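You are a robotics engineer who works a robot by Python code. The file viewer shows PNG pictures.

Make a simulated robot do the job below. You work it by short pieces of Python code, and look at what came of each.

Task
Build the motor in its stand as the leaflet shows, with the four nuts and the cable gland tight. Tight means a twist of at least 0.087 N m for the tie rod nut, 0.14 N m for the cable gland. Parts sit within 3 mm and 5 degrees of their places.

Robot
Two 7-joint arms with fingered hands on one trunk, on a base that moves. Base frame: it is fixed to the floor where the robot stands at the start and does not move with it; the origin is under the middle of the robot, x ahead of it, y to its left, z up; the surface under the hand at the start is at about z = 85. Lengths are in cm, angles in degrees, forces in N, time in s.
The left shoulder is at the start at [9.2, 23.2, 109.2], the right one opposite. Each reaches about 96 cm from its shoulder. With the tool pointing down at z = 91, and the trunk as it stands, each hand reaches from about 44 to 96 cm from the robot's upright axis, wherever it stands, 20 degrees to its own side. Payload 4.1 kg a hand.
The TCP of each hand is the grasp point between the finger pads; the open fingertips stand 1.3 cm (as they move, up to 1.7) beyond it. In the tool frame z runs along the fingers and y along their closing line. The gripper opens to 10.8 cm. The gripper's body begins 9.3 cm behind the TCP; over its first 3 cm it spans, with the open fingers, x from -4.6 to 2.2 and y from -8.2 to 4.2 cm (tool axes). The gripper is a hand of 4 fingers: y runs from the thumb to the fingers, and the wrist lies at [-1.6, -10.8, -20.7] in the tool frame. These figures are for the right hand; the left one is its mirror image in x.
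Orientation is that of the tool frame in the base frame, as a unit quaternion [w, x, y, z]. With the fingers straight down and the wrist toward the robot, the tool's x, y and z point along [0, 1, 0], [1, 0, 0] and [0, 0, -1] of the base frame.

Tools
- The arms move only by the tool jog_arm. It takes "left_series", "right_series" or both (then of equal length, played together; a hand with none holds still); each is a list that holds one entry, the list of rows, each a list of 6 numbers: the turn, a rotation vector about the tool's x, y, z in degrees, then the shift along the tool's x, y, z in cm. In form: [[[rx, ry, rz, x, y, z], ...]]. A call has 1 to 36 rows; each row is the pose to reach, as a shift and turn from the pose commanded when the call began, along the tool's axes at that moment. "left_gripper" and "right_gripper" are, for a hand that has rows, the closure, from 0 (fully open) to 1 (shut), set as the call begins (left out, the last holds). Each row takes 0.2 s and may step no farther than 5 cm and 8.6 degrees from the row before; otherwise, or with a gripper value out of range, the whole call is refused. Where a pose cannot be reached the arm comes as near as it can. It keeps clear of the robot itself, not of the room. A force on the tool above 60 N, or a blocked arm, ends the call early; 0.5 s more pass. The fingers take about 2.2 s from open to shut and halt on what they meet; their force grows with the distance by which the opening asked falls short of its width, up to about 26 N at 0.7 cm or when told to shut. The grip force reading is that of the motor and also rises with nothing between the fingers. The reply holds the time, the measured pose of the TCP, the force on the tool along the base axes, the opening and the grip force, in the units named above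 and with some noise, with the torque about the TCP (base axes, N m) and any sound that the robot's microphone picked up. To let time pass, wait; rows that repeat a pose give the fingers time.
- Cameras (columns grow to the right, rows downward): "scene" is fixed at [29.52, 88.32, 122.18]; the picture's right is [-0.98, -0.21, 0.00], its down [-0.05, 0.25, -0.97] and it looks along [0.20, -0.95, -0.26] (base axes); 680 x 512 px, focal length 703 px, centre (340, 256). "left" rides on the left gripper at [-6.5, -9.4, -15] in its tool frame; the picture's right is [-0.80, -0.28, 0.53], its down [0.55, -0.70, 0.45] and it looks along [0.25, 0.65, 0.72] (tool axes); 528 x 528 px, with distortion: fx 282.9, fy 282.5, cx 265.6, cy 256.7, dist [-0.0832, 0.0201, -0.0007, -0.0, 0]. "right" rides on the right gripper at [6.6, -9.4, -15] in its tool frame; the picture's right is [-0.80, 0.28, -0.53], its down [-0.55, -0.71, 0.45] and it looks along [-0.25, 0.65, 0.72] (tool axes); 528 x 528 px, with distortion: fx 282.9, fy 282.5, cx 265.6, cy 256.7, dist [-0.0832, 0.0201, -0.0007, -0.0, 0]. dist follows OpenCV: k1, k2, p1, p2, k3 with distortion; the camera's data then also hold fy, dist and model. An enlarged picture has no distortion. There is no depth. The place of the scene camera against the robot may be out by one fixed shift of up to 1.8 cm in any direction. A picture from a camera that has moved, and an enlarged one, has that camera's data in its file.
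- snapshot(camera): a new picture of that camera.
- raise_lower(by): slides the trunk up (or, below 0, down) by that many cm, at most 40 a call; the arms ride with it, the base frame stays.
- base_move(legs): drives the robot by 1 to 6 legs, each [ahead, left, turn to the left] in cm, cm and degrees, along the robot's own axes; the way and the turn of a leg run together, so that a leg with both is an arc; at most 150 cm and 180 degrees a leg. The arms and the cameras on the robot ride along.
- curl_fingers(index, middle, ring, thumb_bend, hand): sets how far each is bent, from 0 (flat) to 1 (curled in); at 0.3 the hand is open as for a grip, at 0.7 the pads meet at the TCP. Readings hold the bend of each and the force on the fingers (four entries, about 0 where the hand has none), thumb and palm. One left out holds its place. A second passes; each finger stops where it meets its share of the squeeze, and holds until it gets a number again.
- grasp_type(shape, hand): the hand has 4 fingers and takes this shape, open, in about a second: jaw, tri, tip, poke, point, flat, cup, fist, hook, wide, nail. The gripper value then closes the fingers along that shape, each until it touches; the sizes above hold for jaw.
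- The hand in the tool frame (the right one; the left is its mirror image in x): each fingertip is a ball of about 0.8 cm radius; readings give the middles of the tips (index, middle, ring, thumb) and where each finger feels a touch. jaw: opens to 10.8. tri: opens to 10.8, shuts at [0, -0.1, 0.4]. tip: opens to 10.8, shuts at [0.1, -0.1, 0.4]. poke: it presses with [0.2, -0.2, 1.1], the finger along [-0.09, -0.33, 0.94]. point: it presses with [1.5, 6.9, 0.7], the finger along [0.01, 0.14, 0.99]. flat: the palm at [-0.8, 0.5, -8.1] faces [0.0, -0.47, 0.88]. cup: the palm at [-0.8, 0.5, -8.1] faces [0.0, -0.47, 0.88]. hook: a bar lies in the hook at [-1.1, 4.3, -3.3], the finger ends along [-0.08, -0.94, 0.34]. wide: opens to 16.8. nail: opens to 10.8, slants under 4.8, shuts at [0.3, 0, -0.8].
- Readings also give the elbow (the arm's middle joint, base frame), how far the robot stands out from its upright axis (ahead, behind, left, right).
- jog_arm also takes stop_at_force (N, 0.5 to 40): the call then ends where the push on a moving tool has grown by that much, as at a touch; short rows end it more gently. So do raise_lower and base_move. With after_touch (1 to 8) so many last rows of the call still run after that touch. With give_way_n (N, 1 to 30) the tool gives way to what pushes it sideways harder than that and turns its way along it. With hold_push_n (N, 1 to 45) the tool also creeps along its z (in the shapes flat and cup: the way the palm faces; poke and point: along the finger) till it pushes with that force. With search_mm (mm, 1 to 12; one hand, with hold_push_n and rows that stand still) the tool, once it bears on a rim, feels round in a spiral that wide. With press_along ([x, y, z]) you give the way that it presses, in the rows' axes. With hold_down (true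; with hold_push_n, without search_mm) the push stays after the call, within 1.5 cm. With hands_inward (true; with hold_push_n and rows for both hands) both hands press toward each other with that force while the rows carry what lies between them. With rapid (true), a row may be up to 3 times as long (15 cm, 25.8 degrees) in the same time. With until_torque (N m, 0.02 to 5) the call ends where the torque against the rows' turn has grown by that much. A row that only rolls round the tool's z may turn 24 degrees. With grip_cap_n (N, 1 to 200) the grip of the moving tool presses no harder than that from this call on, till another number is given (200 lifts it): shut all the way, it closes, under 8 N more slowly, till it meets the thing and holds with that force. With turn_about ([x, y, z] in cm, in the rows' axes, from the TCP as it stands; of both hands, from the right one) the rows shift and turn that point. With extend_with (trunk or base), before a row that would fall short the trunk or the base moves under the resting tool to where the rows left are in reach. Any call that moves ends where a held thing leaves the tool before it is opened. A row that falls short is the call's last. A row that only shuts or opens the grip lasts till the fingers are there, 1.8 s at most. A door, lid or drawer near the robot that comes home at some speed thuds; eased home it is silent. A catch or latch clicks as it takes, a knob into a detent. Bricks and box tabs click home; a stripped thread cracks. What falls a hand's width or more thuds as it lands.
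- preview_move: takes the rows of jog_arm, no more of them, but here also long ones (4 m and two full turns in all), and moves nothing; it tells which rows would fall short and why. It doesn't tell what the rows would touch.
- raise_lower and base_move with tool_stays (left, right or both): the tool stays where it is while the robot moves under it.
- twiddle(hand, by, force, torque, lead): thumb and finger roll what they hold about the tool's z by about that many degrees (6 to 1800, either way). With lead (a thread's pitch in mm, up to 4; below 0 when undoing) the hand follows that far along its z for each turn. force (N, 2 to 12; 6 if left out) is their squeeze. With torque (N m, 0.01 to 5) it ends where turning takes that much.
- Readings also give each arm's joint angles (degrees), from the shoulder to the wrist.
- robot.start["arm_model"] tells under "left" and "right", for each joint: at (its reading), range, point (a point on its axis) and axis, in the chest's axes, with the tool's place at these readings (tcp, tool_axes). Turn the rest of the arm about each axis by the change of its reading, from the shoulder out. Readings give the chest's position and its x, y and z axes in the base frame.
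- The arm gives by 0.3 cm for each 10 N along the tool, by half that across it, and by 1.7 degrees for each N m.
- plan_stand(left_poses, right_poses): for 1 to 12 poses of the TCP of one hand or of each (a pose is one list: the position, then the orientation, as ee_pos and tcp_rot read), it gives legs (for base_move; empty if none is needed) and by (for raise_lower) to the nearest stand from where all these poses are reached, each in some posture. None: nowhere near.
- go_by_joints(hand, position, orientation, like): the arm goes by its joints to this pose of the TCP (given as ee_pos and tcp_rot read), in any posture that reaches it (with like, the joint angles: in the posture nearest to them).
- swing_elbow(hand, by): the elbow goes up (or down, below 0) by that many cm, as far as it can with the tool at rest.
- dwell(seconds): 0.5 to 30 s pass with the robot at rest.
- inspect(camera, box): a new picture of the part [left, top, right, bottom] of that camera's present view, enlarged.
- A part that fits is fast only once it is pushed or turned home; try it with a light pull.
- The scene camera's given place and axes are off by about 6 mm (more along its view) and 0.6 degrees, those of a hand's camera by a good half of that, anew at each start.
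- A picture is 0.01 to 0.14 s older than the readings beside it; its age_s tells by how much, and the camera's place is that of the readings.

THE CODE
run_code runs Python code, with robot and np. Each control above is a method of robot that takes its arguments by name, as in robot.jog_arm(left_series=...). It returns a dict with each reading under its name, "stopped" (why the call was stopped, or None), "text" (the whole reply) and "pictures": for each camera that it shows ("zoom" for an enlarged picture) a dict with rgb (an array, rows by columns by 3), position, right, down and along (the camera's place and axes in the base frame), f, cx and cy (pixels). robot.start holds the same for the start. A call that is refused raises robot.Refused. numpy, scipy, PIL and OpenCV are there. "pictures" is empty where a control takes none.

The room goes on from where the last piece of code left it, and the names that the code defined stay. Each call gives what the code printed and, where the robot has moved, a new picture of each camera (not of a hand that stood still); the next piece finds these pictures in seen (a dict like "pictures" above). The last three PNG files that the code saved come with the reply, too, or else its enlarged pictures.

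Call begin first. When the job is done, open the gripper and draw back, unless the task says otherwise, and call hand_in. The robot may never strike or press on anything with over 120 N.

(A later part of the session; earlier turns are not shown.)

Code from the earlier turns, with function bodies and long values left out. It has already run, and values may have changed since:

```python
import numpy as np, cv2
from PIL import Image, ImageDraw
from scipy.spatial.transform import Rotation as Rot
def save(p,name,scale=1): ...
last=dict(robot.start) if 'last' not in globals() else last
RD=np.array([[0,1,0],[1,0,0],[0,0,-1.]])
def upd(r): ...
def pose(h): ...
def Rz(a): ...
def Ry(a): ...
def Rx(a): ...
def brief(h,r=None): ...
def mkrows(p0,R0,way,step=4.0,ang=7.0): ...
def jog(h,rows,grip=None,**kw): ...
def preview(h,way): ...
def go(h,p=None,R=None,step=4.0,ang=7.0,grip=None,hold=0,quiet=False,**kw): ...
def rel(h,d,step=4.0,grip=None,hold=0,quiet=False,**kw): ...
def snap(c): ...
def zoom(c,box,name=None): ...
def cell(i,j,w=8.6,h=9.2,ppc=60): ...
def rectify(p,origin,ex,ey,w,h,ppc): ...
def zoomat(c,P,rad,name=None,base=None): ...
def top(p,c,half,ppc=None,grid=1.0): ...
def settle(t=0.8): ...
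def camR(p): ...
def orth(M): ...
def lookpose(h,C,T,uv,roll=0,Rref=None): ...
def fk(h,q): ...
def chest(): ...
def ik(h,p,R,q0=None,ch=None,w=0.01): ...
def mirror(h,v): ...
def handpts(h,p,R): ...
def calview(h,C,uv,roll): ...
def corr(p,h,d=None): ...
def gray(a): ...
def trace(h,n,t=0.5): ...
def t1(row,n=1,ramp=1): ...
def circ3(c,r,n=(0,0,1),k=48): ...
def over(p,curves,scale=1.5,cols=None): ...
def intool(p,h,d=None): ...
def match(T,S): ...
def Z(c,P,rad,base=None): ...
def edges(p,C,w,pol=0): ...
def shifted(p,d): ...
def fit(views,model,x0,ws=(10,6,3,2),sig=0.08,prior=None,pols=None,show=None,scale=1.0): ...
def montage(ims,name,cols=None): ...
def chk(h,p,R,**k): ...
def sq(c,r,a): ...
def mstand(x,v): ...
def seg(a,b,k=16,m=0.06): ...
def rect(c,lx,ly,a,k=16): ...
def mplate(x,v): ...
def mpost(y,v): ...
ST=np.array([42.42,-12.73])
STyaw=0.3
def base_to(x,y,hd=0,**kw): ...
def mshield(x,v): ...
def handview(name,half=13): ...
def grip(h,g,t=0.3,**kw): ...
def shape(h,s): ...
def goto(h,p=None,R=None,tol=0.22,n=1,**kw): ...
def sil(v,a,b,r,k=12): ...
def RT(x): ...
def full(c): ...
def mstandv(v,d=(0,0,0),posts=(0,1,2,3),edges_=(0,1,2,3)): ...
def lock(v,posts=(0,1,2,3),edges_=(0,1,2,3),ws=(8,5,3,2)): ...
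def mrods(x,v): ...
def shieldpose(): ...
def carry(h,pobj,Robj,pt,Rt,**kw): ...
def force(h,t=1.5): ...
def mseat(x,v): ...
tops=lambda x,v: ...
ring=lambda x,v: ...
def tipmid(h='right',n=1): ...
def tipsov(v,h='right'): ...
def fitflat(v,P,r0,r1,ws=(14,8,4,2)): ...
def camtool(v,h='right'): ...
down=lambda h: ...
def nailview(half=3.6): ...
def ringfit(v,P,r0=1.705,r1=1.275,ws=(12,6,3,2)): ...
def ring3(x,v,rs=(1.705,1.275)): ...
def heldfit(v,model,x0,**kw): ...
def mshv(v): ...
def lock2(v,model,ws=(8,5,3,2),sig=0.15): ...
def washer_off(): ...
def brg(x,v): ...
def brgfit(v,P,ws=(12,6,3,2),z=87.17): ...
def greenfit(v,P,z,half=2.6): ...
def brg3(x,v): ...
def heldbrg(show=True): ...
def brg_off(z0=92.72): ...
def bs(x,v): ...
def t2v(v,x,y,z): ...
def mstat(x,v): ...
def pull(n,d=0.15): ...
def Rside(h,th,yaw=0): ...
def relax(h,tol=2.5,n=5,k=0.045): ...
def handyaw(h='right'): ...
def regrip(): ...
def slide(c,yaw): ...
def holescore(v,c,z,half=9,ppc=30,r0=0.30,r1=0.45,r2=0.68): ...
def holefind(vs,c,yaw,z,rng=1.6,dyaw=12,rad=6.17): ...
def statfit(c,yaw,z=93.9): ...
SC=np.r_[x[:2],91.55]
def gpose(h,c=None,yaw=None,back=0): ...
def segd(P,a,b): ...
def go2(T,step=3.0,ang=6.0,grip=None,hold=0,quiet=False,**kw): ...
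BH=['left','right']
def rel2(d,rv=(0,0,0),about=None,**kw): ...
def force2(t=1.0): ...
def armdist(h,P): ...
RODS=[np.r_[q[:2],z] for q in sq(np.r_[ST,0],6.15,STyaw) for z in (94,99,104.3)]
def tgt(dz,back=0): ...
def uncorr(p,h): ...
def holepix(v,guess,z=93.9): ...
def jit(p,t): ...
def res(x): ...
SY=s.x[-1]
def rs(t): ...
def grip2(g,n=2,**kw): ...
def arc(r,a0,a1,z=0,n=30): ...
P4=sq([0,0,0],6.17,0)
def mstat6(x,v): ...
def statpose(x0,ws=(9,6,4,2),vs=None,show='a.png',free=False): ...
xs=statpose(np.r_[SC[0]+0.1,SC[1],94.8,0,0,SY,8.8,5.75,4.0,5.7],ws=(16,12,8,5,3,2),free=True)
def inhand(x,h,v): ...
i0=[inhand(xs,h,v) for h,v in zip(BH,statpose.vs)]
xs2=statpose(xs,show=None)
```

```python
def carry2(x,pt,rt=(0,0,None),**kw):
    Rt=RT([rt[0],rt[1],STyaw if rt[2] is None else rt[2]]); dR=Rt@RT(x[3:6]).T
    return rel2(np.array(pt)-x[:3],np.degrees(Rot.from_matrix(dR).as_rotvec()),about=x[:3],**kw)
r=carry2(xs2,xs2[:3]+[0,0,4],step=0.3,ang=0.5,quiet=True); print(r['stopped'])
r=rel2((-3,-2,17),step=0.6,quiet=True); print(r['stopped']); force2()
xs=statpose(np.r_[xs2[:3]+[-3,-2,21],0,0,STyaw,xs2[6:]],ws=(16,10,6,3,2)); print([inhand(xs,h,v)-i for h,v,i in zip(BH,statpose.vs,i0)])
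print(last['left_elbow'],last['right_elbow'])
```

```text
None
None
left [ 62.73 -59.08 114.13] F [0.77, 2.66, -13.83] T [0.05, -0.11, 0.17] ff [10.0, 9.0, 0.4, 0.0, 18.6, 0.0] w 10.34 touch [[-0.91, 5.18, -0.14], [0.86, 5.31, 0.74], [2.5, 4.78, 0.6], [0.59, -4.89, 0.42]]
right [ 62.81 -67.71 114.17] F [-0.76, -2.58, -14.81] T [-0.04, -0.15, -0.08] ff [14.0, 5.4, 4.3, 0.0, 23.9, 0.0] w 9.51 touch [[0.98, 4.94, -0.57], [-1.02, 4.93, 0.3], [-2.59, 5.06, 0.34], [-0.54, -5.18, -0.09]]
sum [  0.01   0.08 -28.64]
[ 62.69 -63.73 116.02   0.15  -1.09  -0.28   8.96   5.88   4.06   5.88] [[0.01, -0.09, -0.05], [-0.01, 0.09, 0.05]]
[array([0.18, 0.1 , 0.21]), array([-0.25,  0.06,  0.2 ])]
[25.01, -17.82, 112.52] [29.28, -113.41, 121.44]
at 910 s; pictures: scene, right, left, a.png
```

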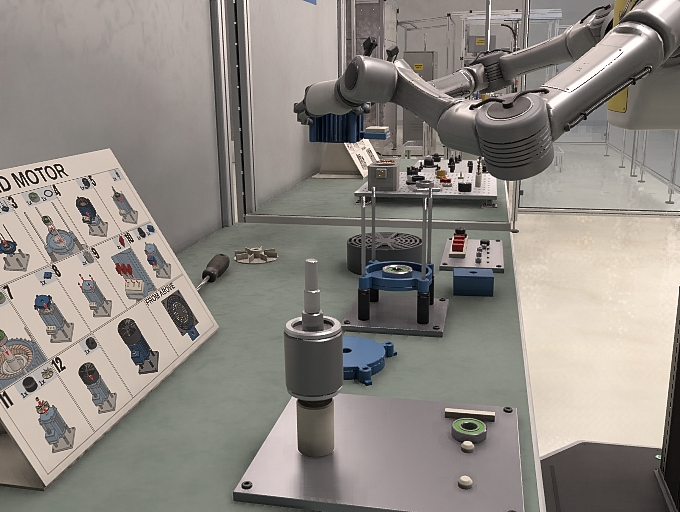

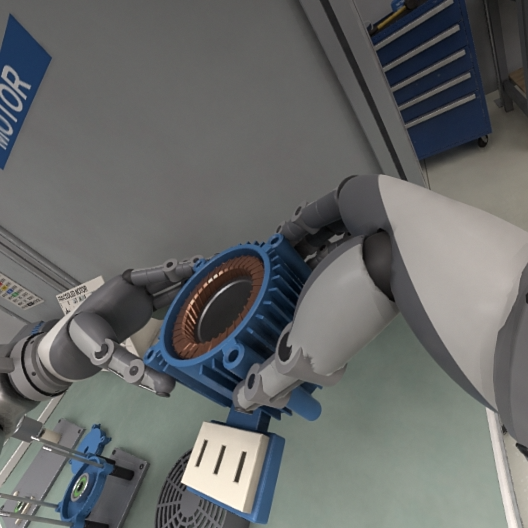

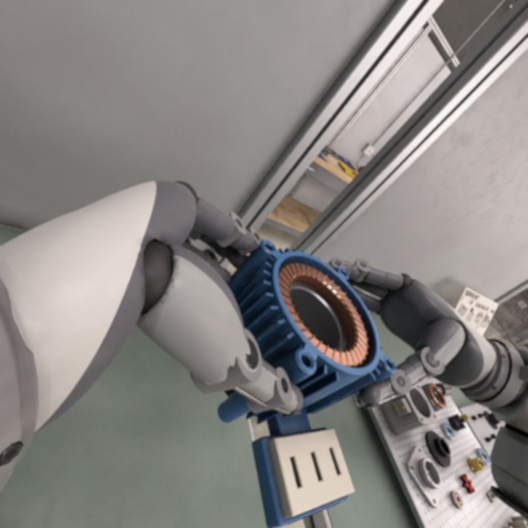

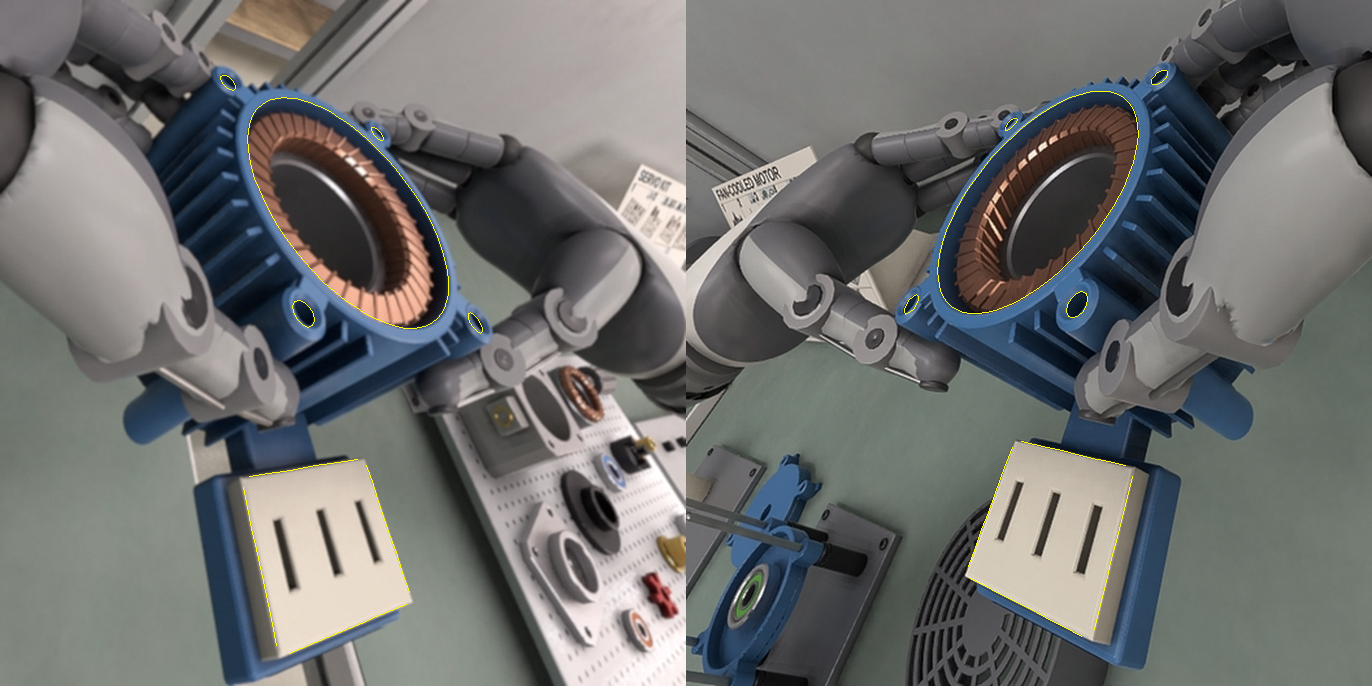

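```python
def squeeze(d):
    return go2({'left':(pose('left')[0]+[0,-d,0],pose('left')[1]),'right':(pose('right')[0]+[0,d,0],pose('right')[1])},step=0.1,quiet=True)
squeeze(0.4); force2(0.6)
c0=xs[:3].copy(); m0=np.mean([pose(h)[0] for h in BH],0)
dx,dy=ST-c0[:2]
r=upd(robot.base_move(legs=[[float(dx),12,0],[0,float(dy-12),0]])); print(r['stopped'],r['robot x, y, heading']); force2(0.6)
m1=np.mean([pose(h)[0] for h in BH],0)
xs=statpose(np.r_[c0+m1-m0,xs[3:]],ws=(16,10,6,3,2)); print([inhand(xs,h,v)-i for h,v,i in zip(BH,statpose.vs,i0)])
save(Z('scene',np.r_[ST,105],8),'b.png')
```

```text
left [ 62.5  -59.17 114.15] F [1.38, 11.57, -13.59] T [0.08, -0.03, -0.08] ff [15.6, 6.9, 0.1, 0.0, 21.8, 0.0] w 10.44 touch [[-0.78, 5.22, -0.15], [1.0, 5.35, 0.73], None, [0.65, -5.03, 0.37]]
right [ 63.06 -67.8  114.14] F [-1.21, -11.71, -14.69] T [0.04, -0.21, 0.17] ff [16.1, 5.3, 3.6, 0.1, 26.2, 0.0] w 9.44 touch [[0.81, 4.86, -0.41], [-1.11, 4.81, 0.25], [-2.83, 4.96, 0.19], [-0.57, -5.3, -0.37]]
sum [  0.17  -0.14 -28.28]
None [-28.86, -14.17, -0.5]
left [ 41.93  -9.33 114.24] F [1.17, 11.5, -13.65] T [0.01, -0.04, 0.05] ff [16.3, 6.4, 0.4, 0.0, 21.8, 0.0] w 10.42 touch [[-0.78, 5.18, -0.1], [1.06, 5.23, 0.6], [2.51, 4.96, 0.69], [0.6, -4.99, 0.38]]
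right [ 42.18 -17.64 114.09] F [-1.63, -11.92, -14.73] T [0.0, -0.18, 0.14] ff [16.0, 5.3, 3.9, 0.0, 26.7, 0.1] w 9.43 touch [[0.72, 4.85, -0.3], [-1.05, 4.88, 0.21], [-2.73, 4.96, 0.19], [-0.54, -5.35, -0.31]]
sum [ -0.46  -0.42 -28.38]
[ 42.08 -13.82 115.96   0.01  -0.77  -0.57   8.96   5.88   4.06   5.88] [[-0.04, 0.0, -0.05], [0.04, -0.0, 0.05]]
[array([0.33, 0.14, 0.18]), array([-0.44,  0.  ,  0.1 ])]
at 917 s; pictures: scene, right, left, a.png, b.png
```

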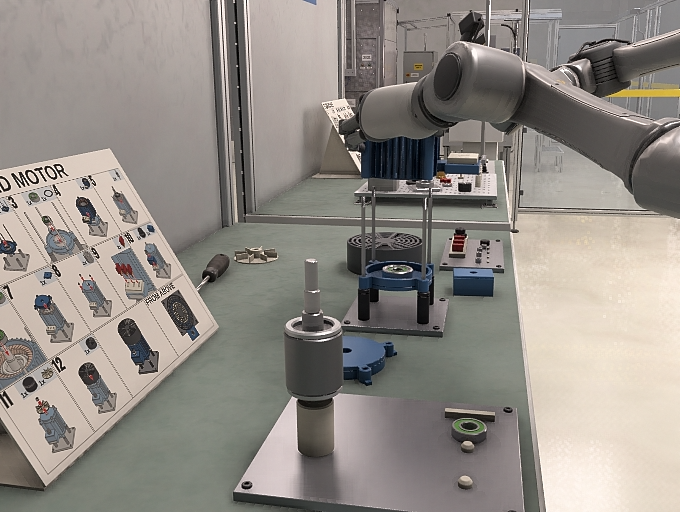

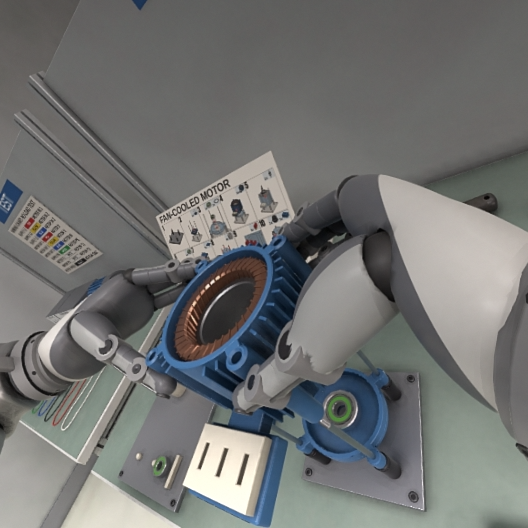

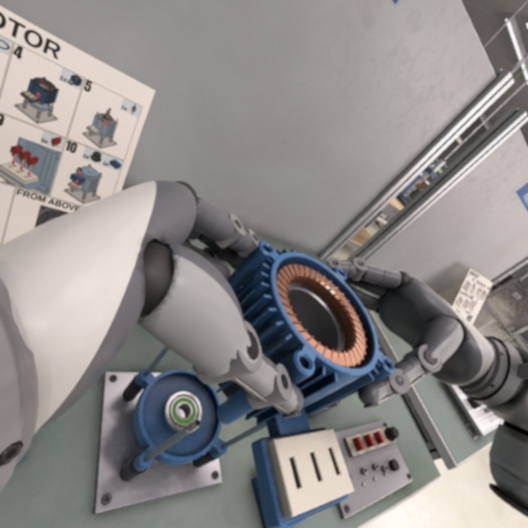

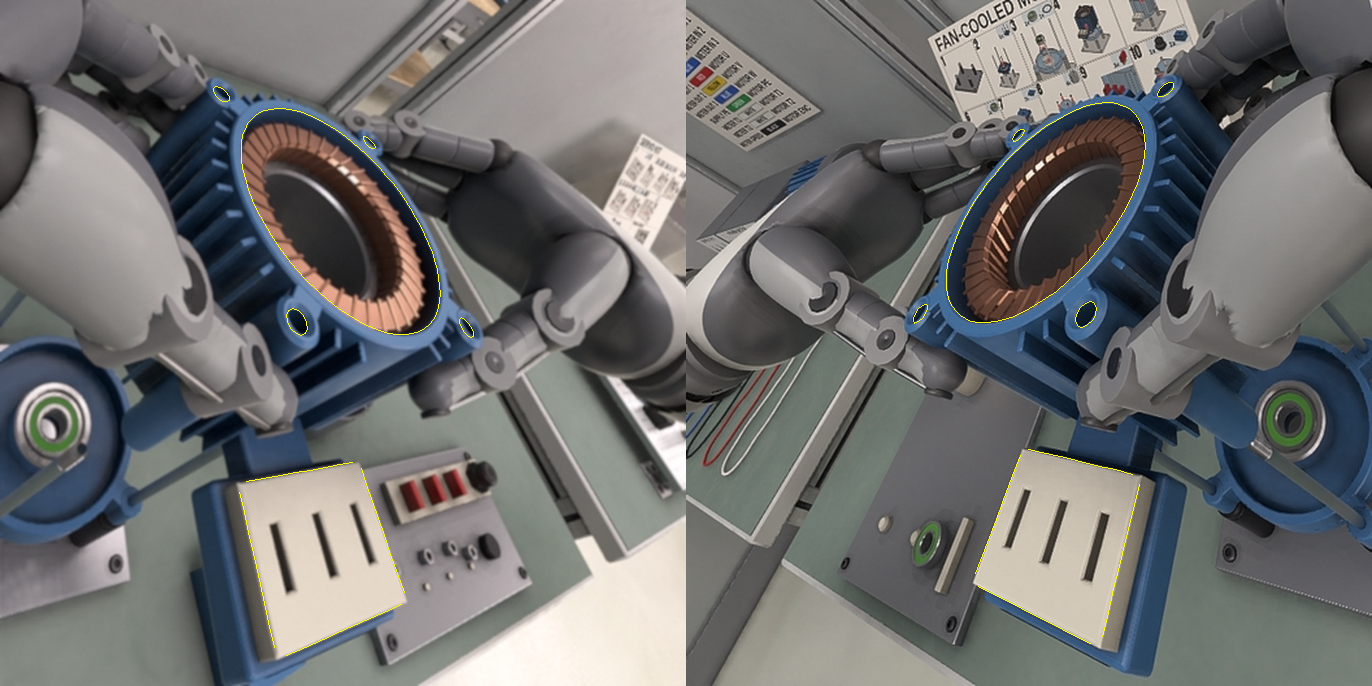

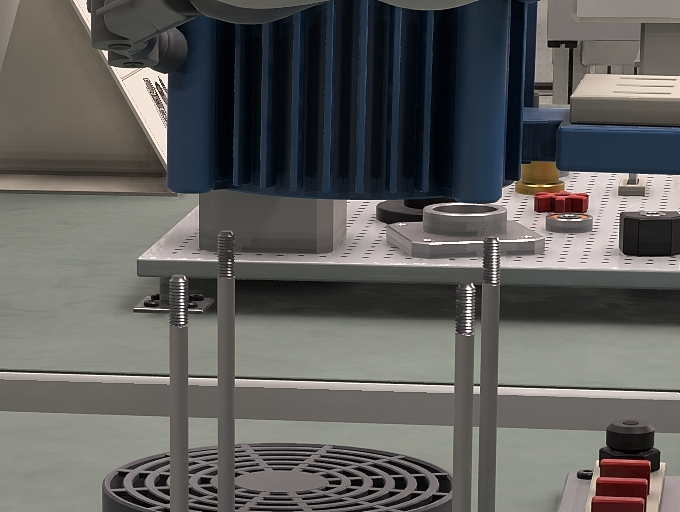

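```python
RP=sq(np.r_[ST,92.72],6.16,STyaw)
def mworld(v):
    if v['cam']=='scene': return sum([sil(v,RP[k]+[0,0,6],RP[k]+[0,0,9.8],0.3,8) for k in range(4)],[])+[circ3(np.r_[ST,92.66],2.25)]
    k=1 if v['cam']=='left' else 2
    return sil(v,RP[k]+[0,0,0.7],RP[k]+[0,0,9.8],0.3,14)+mstandv(v,posts=(),edges_=(0,1) if v['cam']=='left' else (1,2))
def measure_stator(x0,show='a.png'):
    vs=[]; ims=[]
    for h in BH:
        A=Z(h,RP[1 if h=='left' else 2]+[0,0,5],8.5); A=lock2(A,mworld,ws=(8,5,3,2),sig=0.08); d=fit.shifts[0].copy()
        vs.append(shifted(Z(h,x0[:3]+[-3,0,-2.5],11),d)); ims.append(A)
    S_=lock2(Z('scene',np.r_[ST,100],9),mworld,ws=(5,3,2),sig=0.05); vs.append(S_); ims.append(S_)
    x=fit(vs,mstat6,x0,ws=(12,8,5,3,2),sig=0.03,prior=[1,1,1,3,3,3]+[0.003]*4); print('stator',x[:6],fit.shifts.round(2).tolist())
    R=RT(x[3:6]); B=[x[:3]+R@(q+[0,0,-8.75]) for q in P4]; print('bottom hole - rod top',[(b-r_-[0,0,11.58]).round(2).tolist() for b,r_ in zip(B,RP)])
    montage([over(v,mworld(v)+[circ3(b+R@[0,0,0.1],0.75,R[:,2]) for b in B],1) for v in ims],show); return x
r=carry2(xs,np.r_[ST,113.75],step=0.25,ang=0.3,quiet=True,stop_at_force=6); print(r['stopped']); settle(0.6)
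xs=measure_stator(np.r_[ST,113.7,0,0,STyaw,xs[6:]])
```

```text
None
lock [ 0.02 -0.08  0.01]
lock [0.1  0.04 0.03]
lock [-0.02  0.01 -0.06]
stator [ 42.41 -12.76 113.68  -0.3   -0.33   0.3 ] [[0.03, -0.03, 0.02], [-0.01, 0.04, -0.02], [-0.02, -0.0, -0.0]]
bottom hole - rod top [[0.05, -0.07, 0.63], [0.04, -0.07, 0.58], [0.04, -0.08, 0.63], [0.05, -0.08, 0.68]]
at 920 s; pictures: scene, right, left, a.png
```

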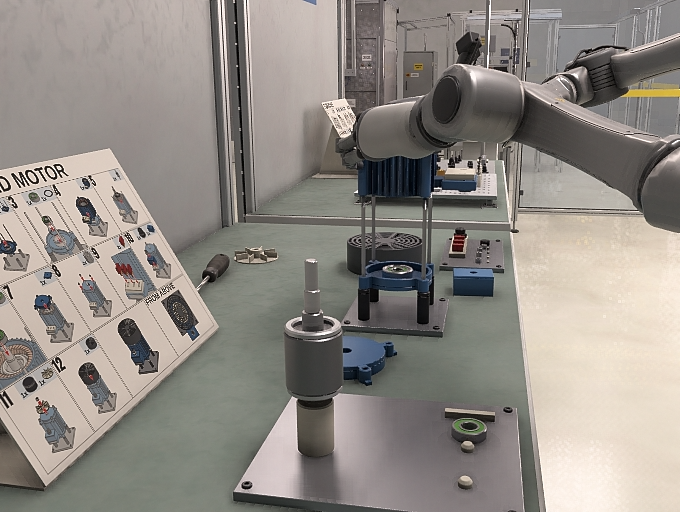

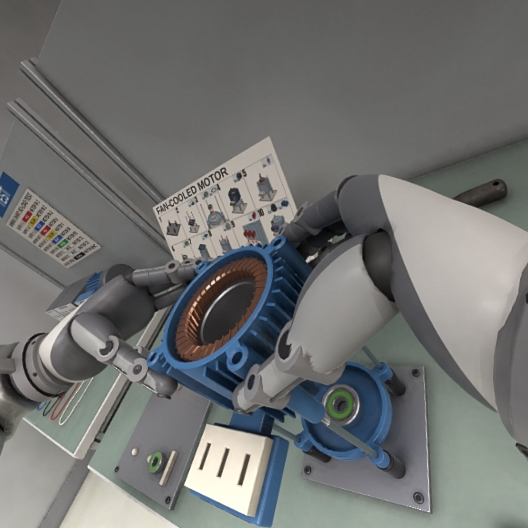

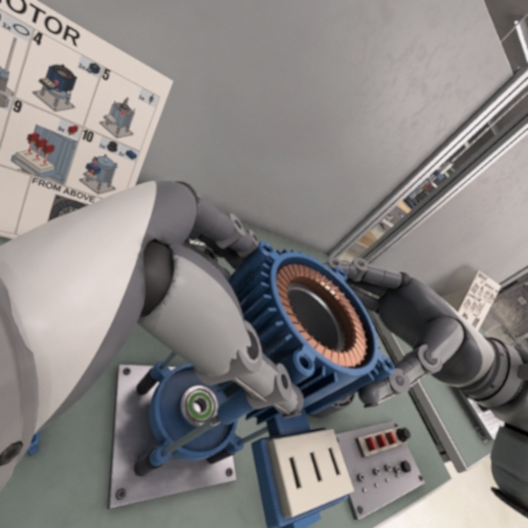

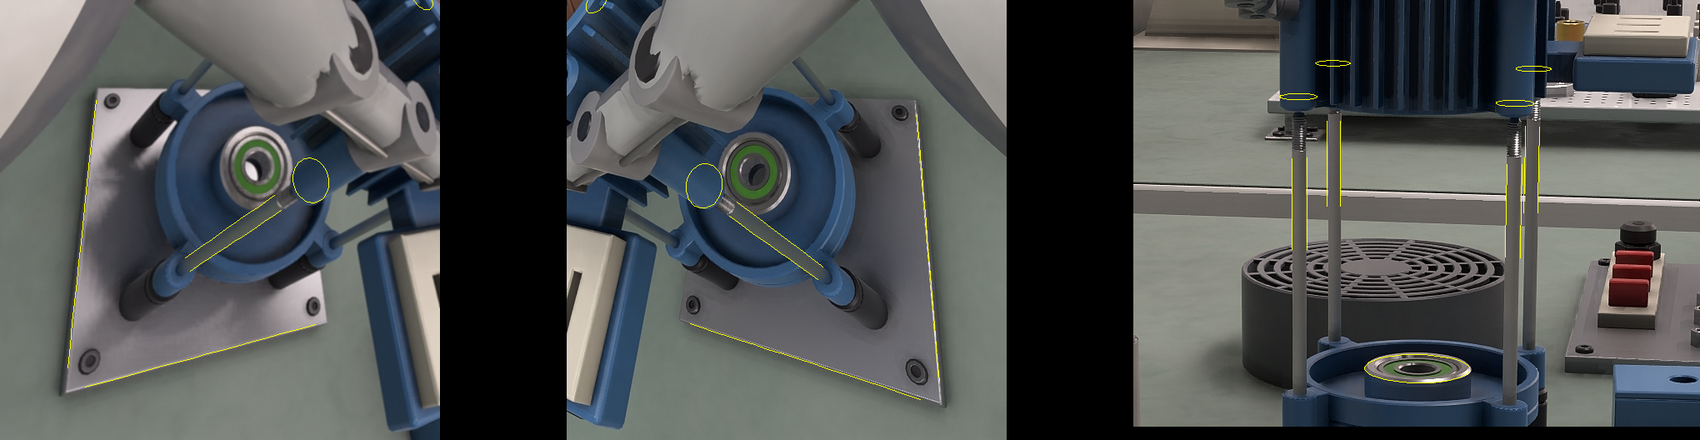

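```python
rel2((-0.04,0.06,-0.15),step=0.08,quiet=True)
r=rel2((0,0,-2.0),step=0.08,stop_at_force=5,quiet=True); print(r['stopped']); force2(0.6)
save(Z('scene',np.r_[ST,103],7),'a.png')
```

```text
None
left [ 42.18  -8.14 109.88] F [0.95, 10.25, -13.47] T [0.05, -0.07, -0.03] ff [15.6, 6.4, 0.0, 0.0, 21.4, 0.1] w 10.41 touch [[-0.7, 5.19, -0.14], [0.91, 5.32, 0.65], None, [0.56, -4.94, 0.36]]
right [ 42.49 -16.53 109.66] F [-0.81, -10.28, -14.73] T [0.07, -0.19, 0.16] ff [16.5, 5.8, 4.2, 0.0, 26.8, 0.0] w 9.44 touch [[0.68, 4.88, -0.21], [-1.1, 4.8, 0.2], [-2.81, 5.18, 0.17], [-0.58, -5.33, -0.26]]
sum [  0.14  -0.03 -28.2 ]
at 928 s; pictures: scene, right, left, a.png
```

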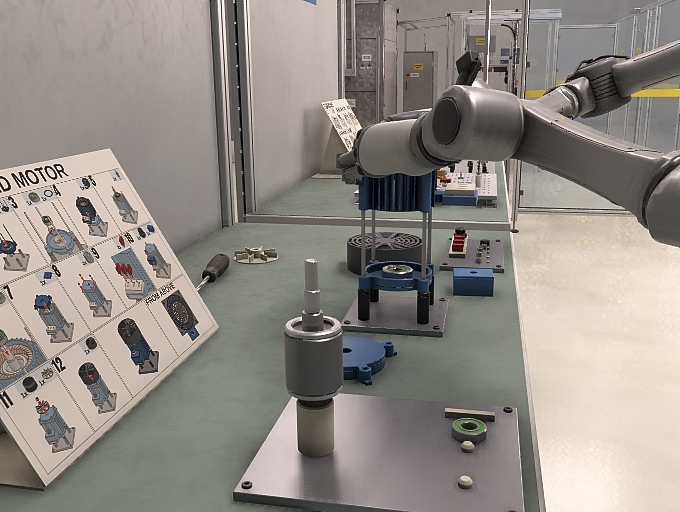

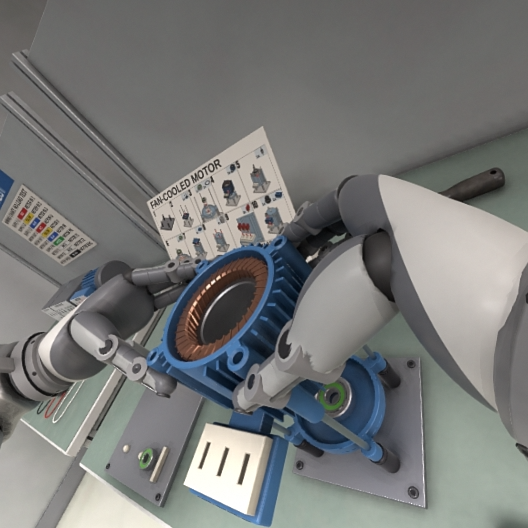

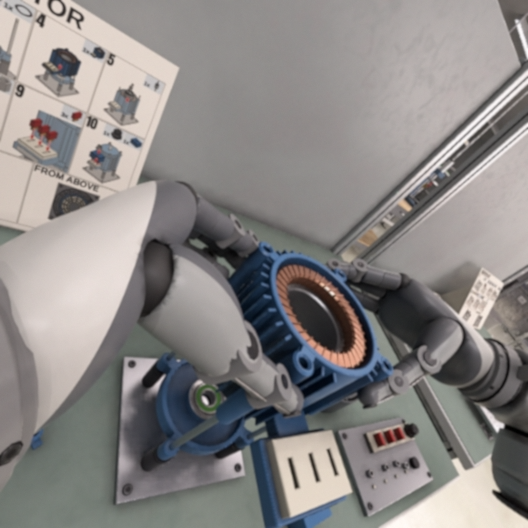

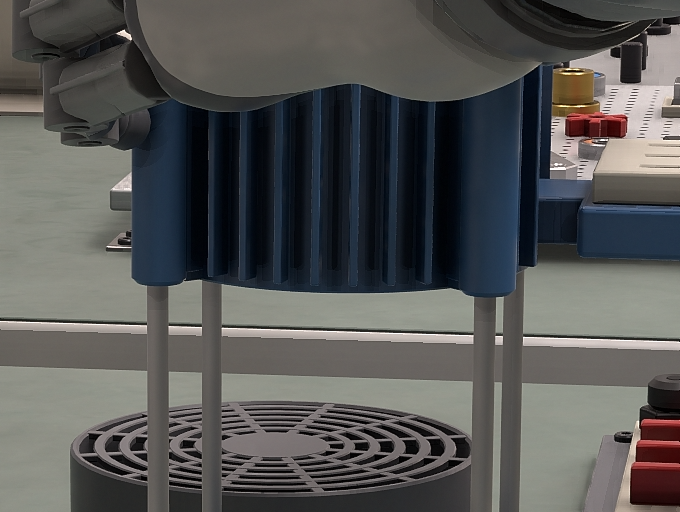

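```python
def Fsum(t=0.6):
    r=settle(t); return sum(np.array(r[h+'_mean force']) for h in BH)
for i in range(8):
    z=np.mean([pose(h)[0][2] for h in BH]); d=min(2.5,max(z-100.6,0)) if z>101.0 else 1.5
    r=rel2((0,0,-d),step=0.2 if z>102 else 0.08,stop_at_force=6,quiet=True); F=Fsum(); print(np.mean([pose(h)[0] for h in BH],0),F,r['stopped'])
    if np.abs(F[:2]).max()>2.0 and not r['stopped']: rel2(np.r_[np.clip(F[:2]*0.015,-0.15,0.15),0],quiet=True)
    if r['stopped']: break
force2(); print(last['left_elbow'],last['right_elbow'])
save(Z('scene',np.r_[ST,94],7),'a.png')
```

```text
[ 42.46 -12.34 107.3 ] [  0.25   0.37 -28.17] None
[ 42.38 -12.39 104.78] [  0.26   0.17 -28.63] None
[ 42.1  -11.95 104.85] [-11.19   8.45  -3.72] stopped in row 6 (left hand): the force on the tool changed by as much as was asked; the commanded pose now lies on the row's line, as far along as the tool got
left [ 41.99  -7.99 104.86] F [-7.47, 0.42, 0.19] T [0.07, 0.02, 0.49] ff [0.1, 9.2, 0.0, 0.0, 15.5, 0.1] w 10.09 touch [None, [0.99, 5.6, 0.81], None, [0.49, -3.49, 0.61]]
right [ 42.2  -15.95 104.83] F [-2.54, 8.95, -4.18] T [0.09, -0.19, 0.19] ff [0.0, 15.8, 4.4, 0.0, 21.1, 0.0] w 6.33 touch [None, [-0.99, 5.5, -0.96], [-2.99, 5.64, -0.19], [-0.48, -3.75, -0.97]]
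sum [-10.01   9.37  -3.99]
[2.56, 31.37, 107.78] [7.32, -60.03, 114.34]
at 938 s; pictures: scene, right, left, a.png
```

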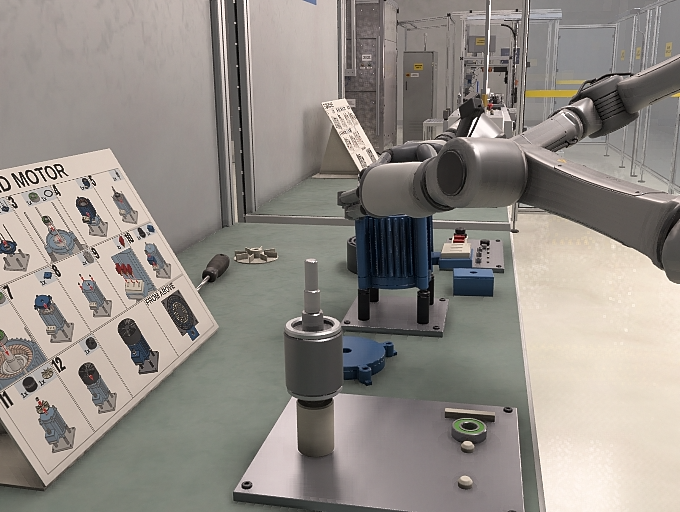

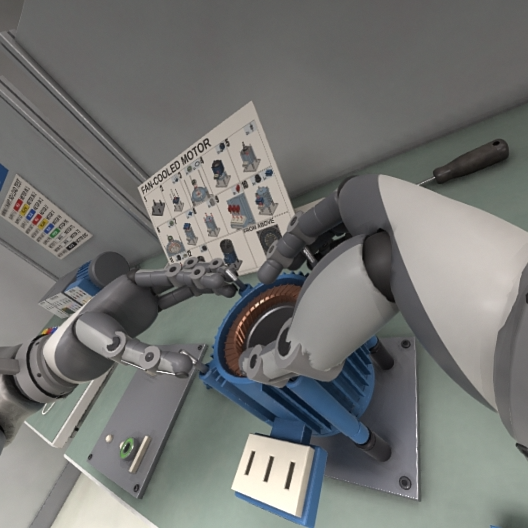

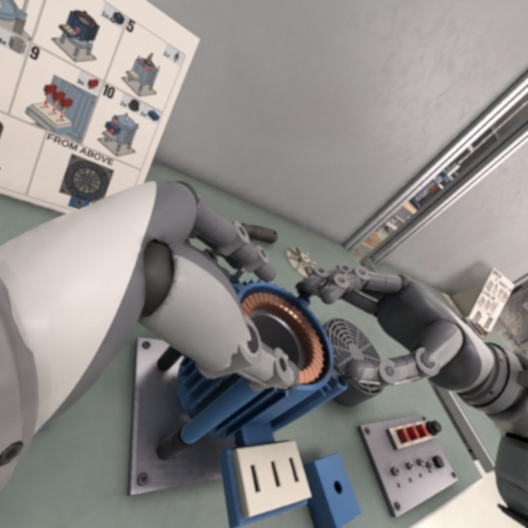

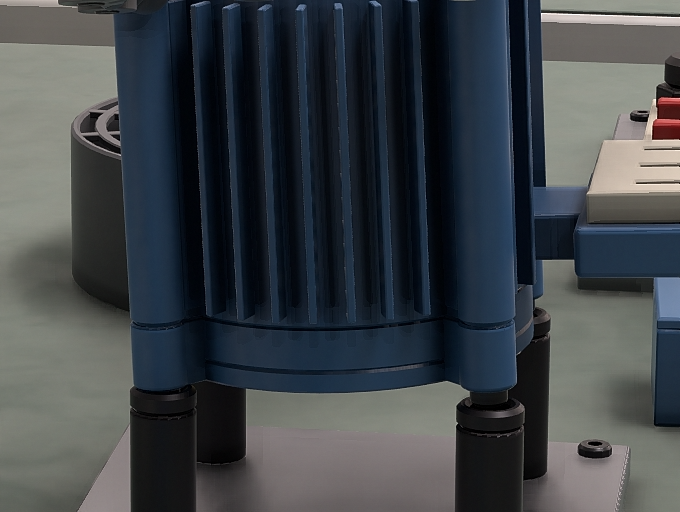

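```python
go2({'left':(pose('left')[0]+[-0.55,0,0],pose('left')[1]),'right':(pose('right')[0]+[-0.45,0.2,-0.15],pose('right')[1])},step=0.06,quiet=True); force2(0.6)
b0=Z('scene',np.r_[ST,93],7)
grip2(0.27,3); force2(0.6)
montage([b0,Z('scene',np.r_[ST,93],7)],'a.png')
```

```text
left [ 42.18  -7.7  105.28] F [9.03, 4.36, 1.1] T [0.03, -0.2, 0.28] ff [0.0, 12.3, 0.0, 0.1, 0.0, 0.0] w 4.59 touch [None, [0.71, 4.77, 1.22], None, None]
right [ 42.65 -15.99 105.34] F [2.51, 2.48, 1.94] T [0.06, -0.14, 0.15] ff [0.1, 0.0, 4.1, 0.1, 0.1, 0.0] w 1.31 touch [None, None, [-2.83, 4.48, -0.36], None]
sum [11.54  6.84  3.04]
left [ 41.93  -7.6  105.21] F [-0.26, -0.19, 0.23] T [-0.03, 0.01, 0.01] ff [0.0, 0.0, 0.1, 0.0, 0.0, 0.0] w 12.32 touch None
right [ 42.5  -16.03 105.45] F [-0.22, -0.12, -0.29] T [-0.03, 0.02, 0.01] ff [0.0, 0.0, 0.0, 0.0, 0.1, 0.1] w 12.2 touch None
sum [-0.48 -0.31 -0.06]
at 945 s; pictures: scene, right, left, a.png
```

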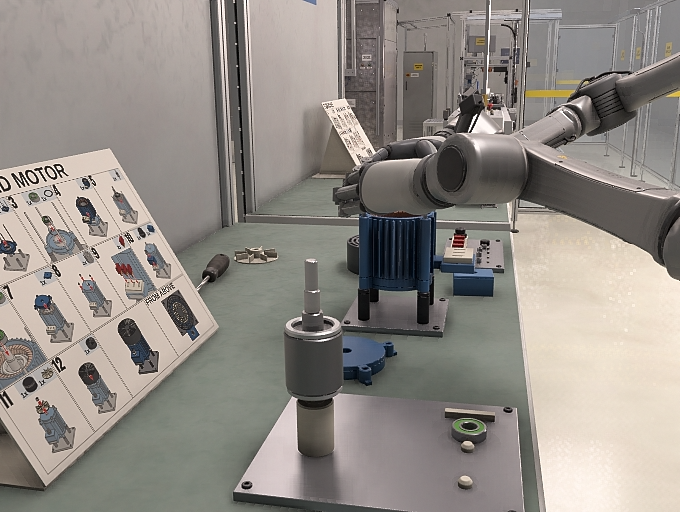

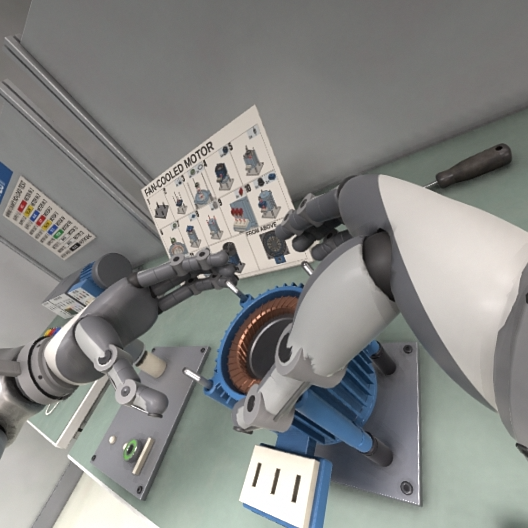

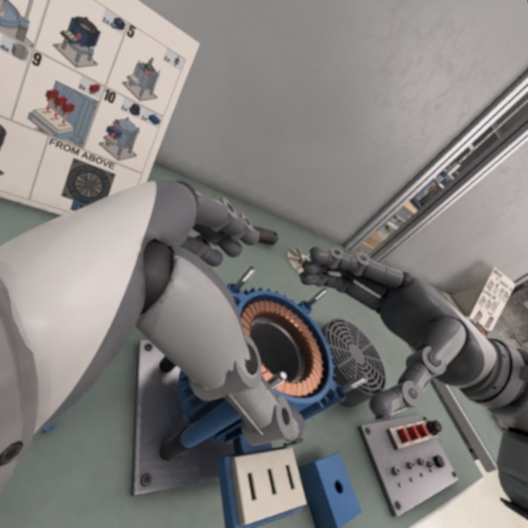

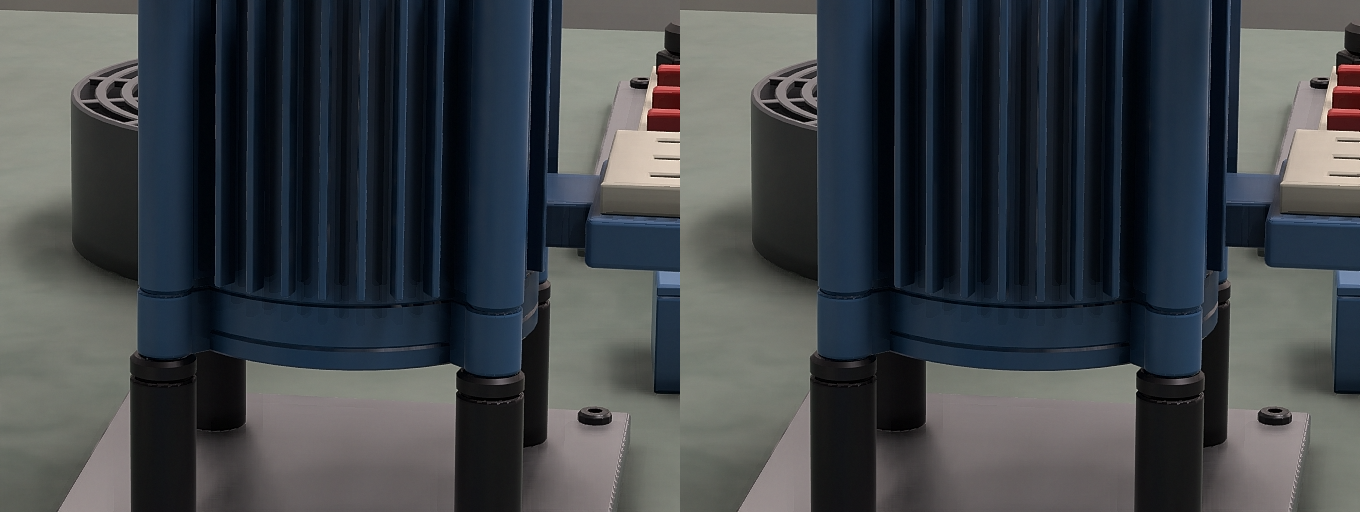

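```python
r=rel2((0,0,10),step=1,stop_at_force=5,quiet=True); print(r['stopped'])
go2({'left':(np.array([25,30,126.]),RD),'right':(np.array([40,-26,120.]),RD)},quiet=True); settle()
print(last['left_joint angles'],last['right_joint angles'])
shape('right','tip'); grip('right',0.7)
p,R=lookpose('right',(42.0,-12.7,133),(42.42,-12.73,95),(150,330),0); chk('right',p,R); goto('right',p,R)
a=Z('right',np.r_[ST,101],7.5); a2=Z('right',np.r_[ST,92.6],2.5)
def mtop(x,v): return [circ3(x[:3],4.72)]+[circ3(P,0.25,k=10) for P in sq([x[0],x[1],x[3]],6.16,x[4])]
b=Z('scene',np.r_[ST,101],8)
x=fit([a,b],mtop,[42.42,-12.73,101.7,104.3,0.3],ws=(8,5,3,2),sig=0.05); print(x,fit.shifts)
montage([over(shifted(a,fit.shifts[0]),mtop(x,a),1),a2,over(b,mtop(x,b),1)],'a.png')
```

```text
None
[46.3, 110.7, -33.5, 127.7, 88.3, -59.6, 44.9] [119.3, 54.1, -115.2, 113.5, 71.6, -51.8, 92.0]
grip 0.7 w 3.1 gf 0.0 ff [0.0, 0.1, 0.1, 0.0, 0.0, 0.0] tips [[-0.07, 2.32, 0.4], [-0.89, -0.39, -5.04], [-2.69, -0.65, -5.83], [-0.24, -2.43, 0.33]] F [0.5, 0.3, -1.0]
chk [ 46.37 -18.33 115.39] q [ 97.  36. -85.  77.  88. -72.  64.] e0.00 m43 minz 111.9 elbow [ 17. -45. 139.]
right at [ 46.44 -18.31 115.37] err [ 0.07  0.02 -0.02] ang 0.27 F [0.3, 0.6, -0.4] w 3.1 stop None
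[ 42.32 -12.74 101.53 104.33   0.36] [[ 0.03 -0.   -0.02]
 [-0.03  0.    0.02]]
at 961 s; pictures: scene, right, left, a.png
```

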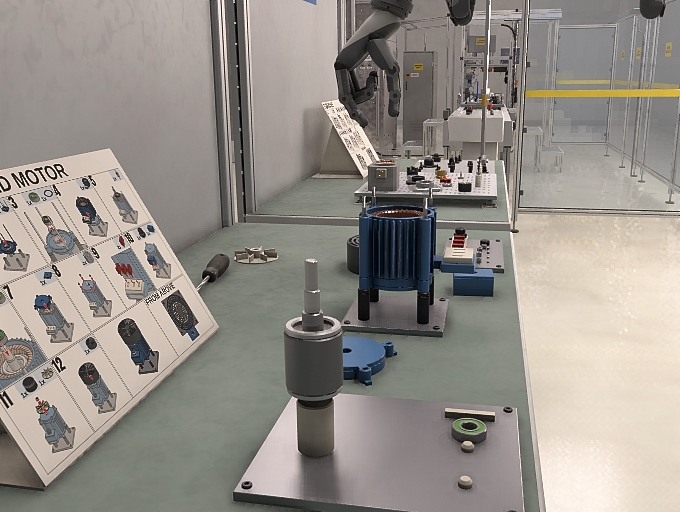

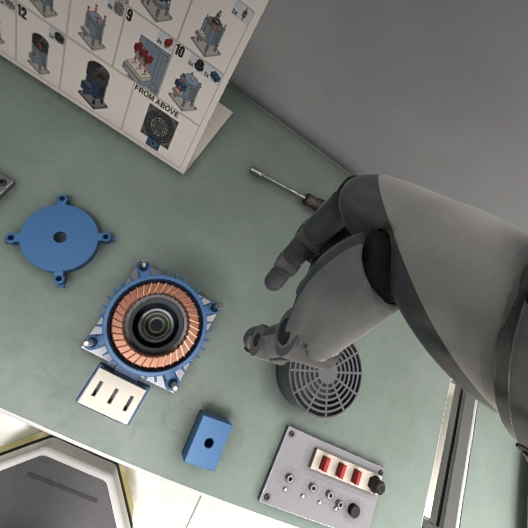

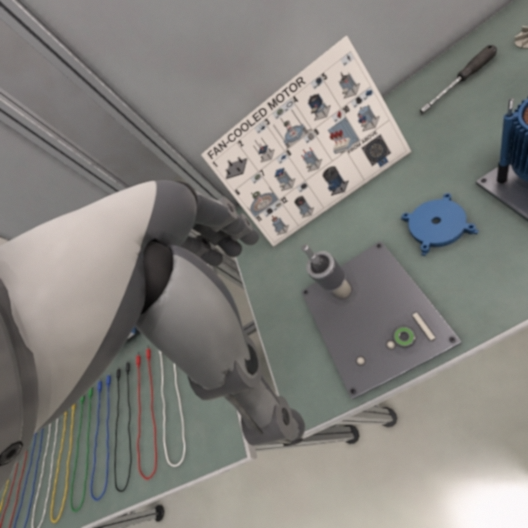

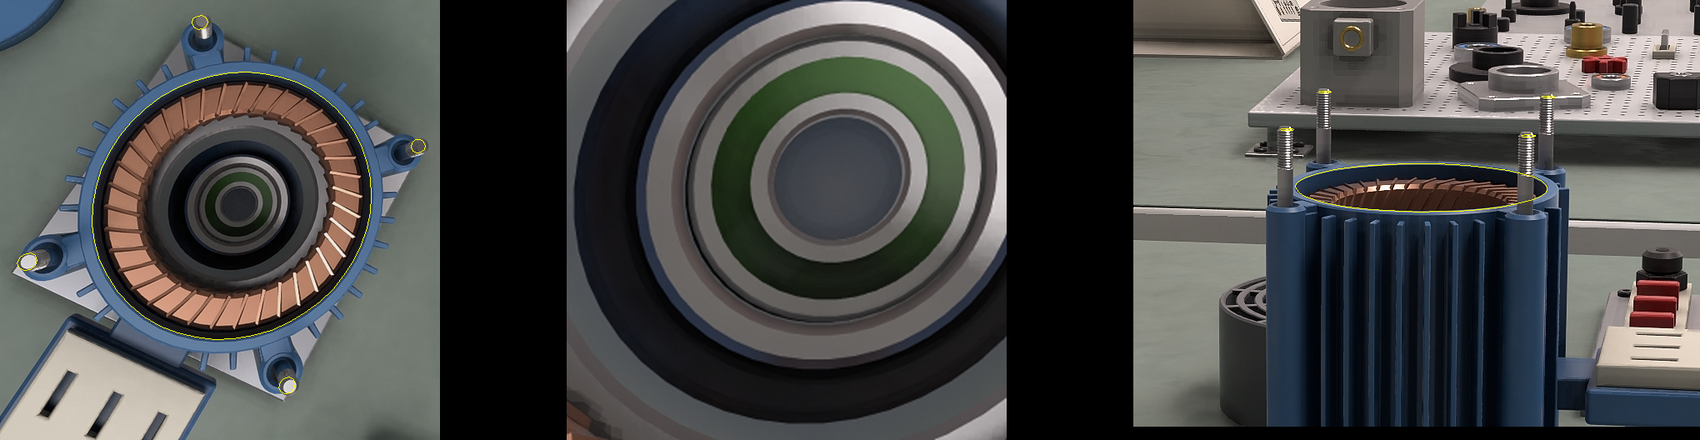

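```python
MC=np.array([42.36,-12.74])
go('right',(38,-15,118),RD,quiet=True)
shape('right','tri'); grip('right',0.7)
base_to(-25,38)
RV=[]; Rc_=np.array([44.6,29.2,98.])
for p,R in [((36,17,110),RD),((46,17,113),Rz(35)@RD),((36,26,114),Rz(-30)@RD)]:
    if chk('right',p,R):
        go('right',p,R,quiet=True); settle(0.8); RV.append(Z('right',Rc_,8.5))
def mrot(x,v): return sil(v,[x[0],x[1],92.8],[x[0],x[1],97],x[2])+sil(v,[x[0],x[1],102.4],[x[0],x[1],104],x[3],6)
x=fit(RV,mrot,[44.6,29.2,2.6,0.6],ws=(14,8,4,2),sig=0.05); print(x,fit.shifts); RO=x[:2].copy()
def sideview(v,c,z0,z1,half,ppc=40):
    d=np.r_[c[:2],0]-np.r_[v['position'][:2],0]; d/=np.linalg.norm(d); e=np.cross(d,[0,0,1])
    im=Image.fromarray(rectify(v,np.r_[c[:2],z1]-e*half,e,[0,0,-1],2*half,z1-z0,ppc)); dr=ImageDraw.Draw(im)
    for z in np.arange(np.ceil(z0),z1):
        dr.text((0,(z1-z)*ppc-5),'%d'%z,fill=(255,255,0))
        for a_ in np.arange(-int(half),half): u,w=(a_+half)*ppc,(z1-z)*ppc; dr.ellipse([u-1,w-1,u+1,w+1],fill=(255,255,0) if a_ else (255,0,0))
    return np.array(im)
montage([sideview(v,RO,85,106,4,36) for v in [Z('scene',np.r_[RO,95.5],11)]+RV],'a.png',4)
```

```text
grip 0.7 w 3.22 gf 0.0 ff [0.1, 0.0, 0.0, 0.0, 0.0, 0.0] tips [[0.86, 2.45, 0.44], [-0.97, 2.35, 0.39], [-2.66, -0.7, -6.07], [-0.19, -2.38, 0.33]] F [-0.5, -1.0, 1.0]
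base [-24.87, 38.69, 0.4] None
chk [ 36  17 110] q [ 80.  73. -86. 131.  49. -67.  88.] e0.00 m13 minz 108.8 elbow [  8. -14. 136.]
chk [ 46  17 113] q [ 80.  68. -77. 105.  81. -48.  26.] e0.00 m39 minz 111.8 elbow [ 11. -12. 136.]
chk [ 36  26 114] q [ 105.   54. -101.  126.   67.  -84.  127.] e0.00 m18 minz 112.8 elbow [ 16.  -1. 146.]
[44.69 29.2   2.74  0.59] [[ 0.01 -0.04  0.  ]
 [-0.02  0.02 -0.  ]
 [ 0.01  0.02 -0.  ]]
at 978 s; pictures: scene, right, left, a.png
```

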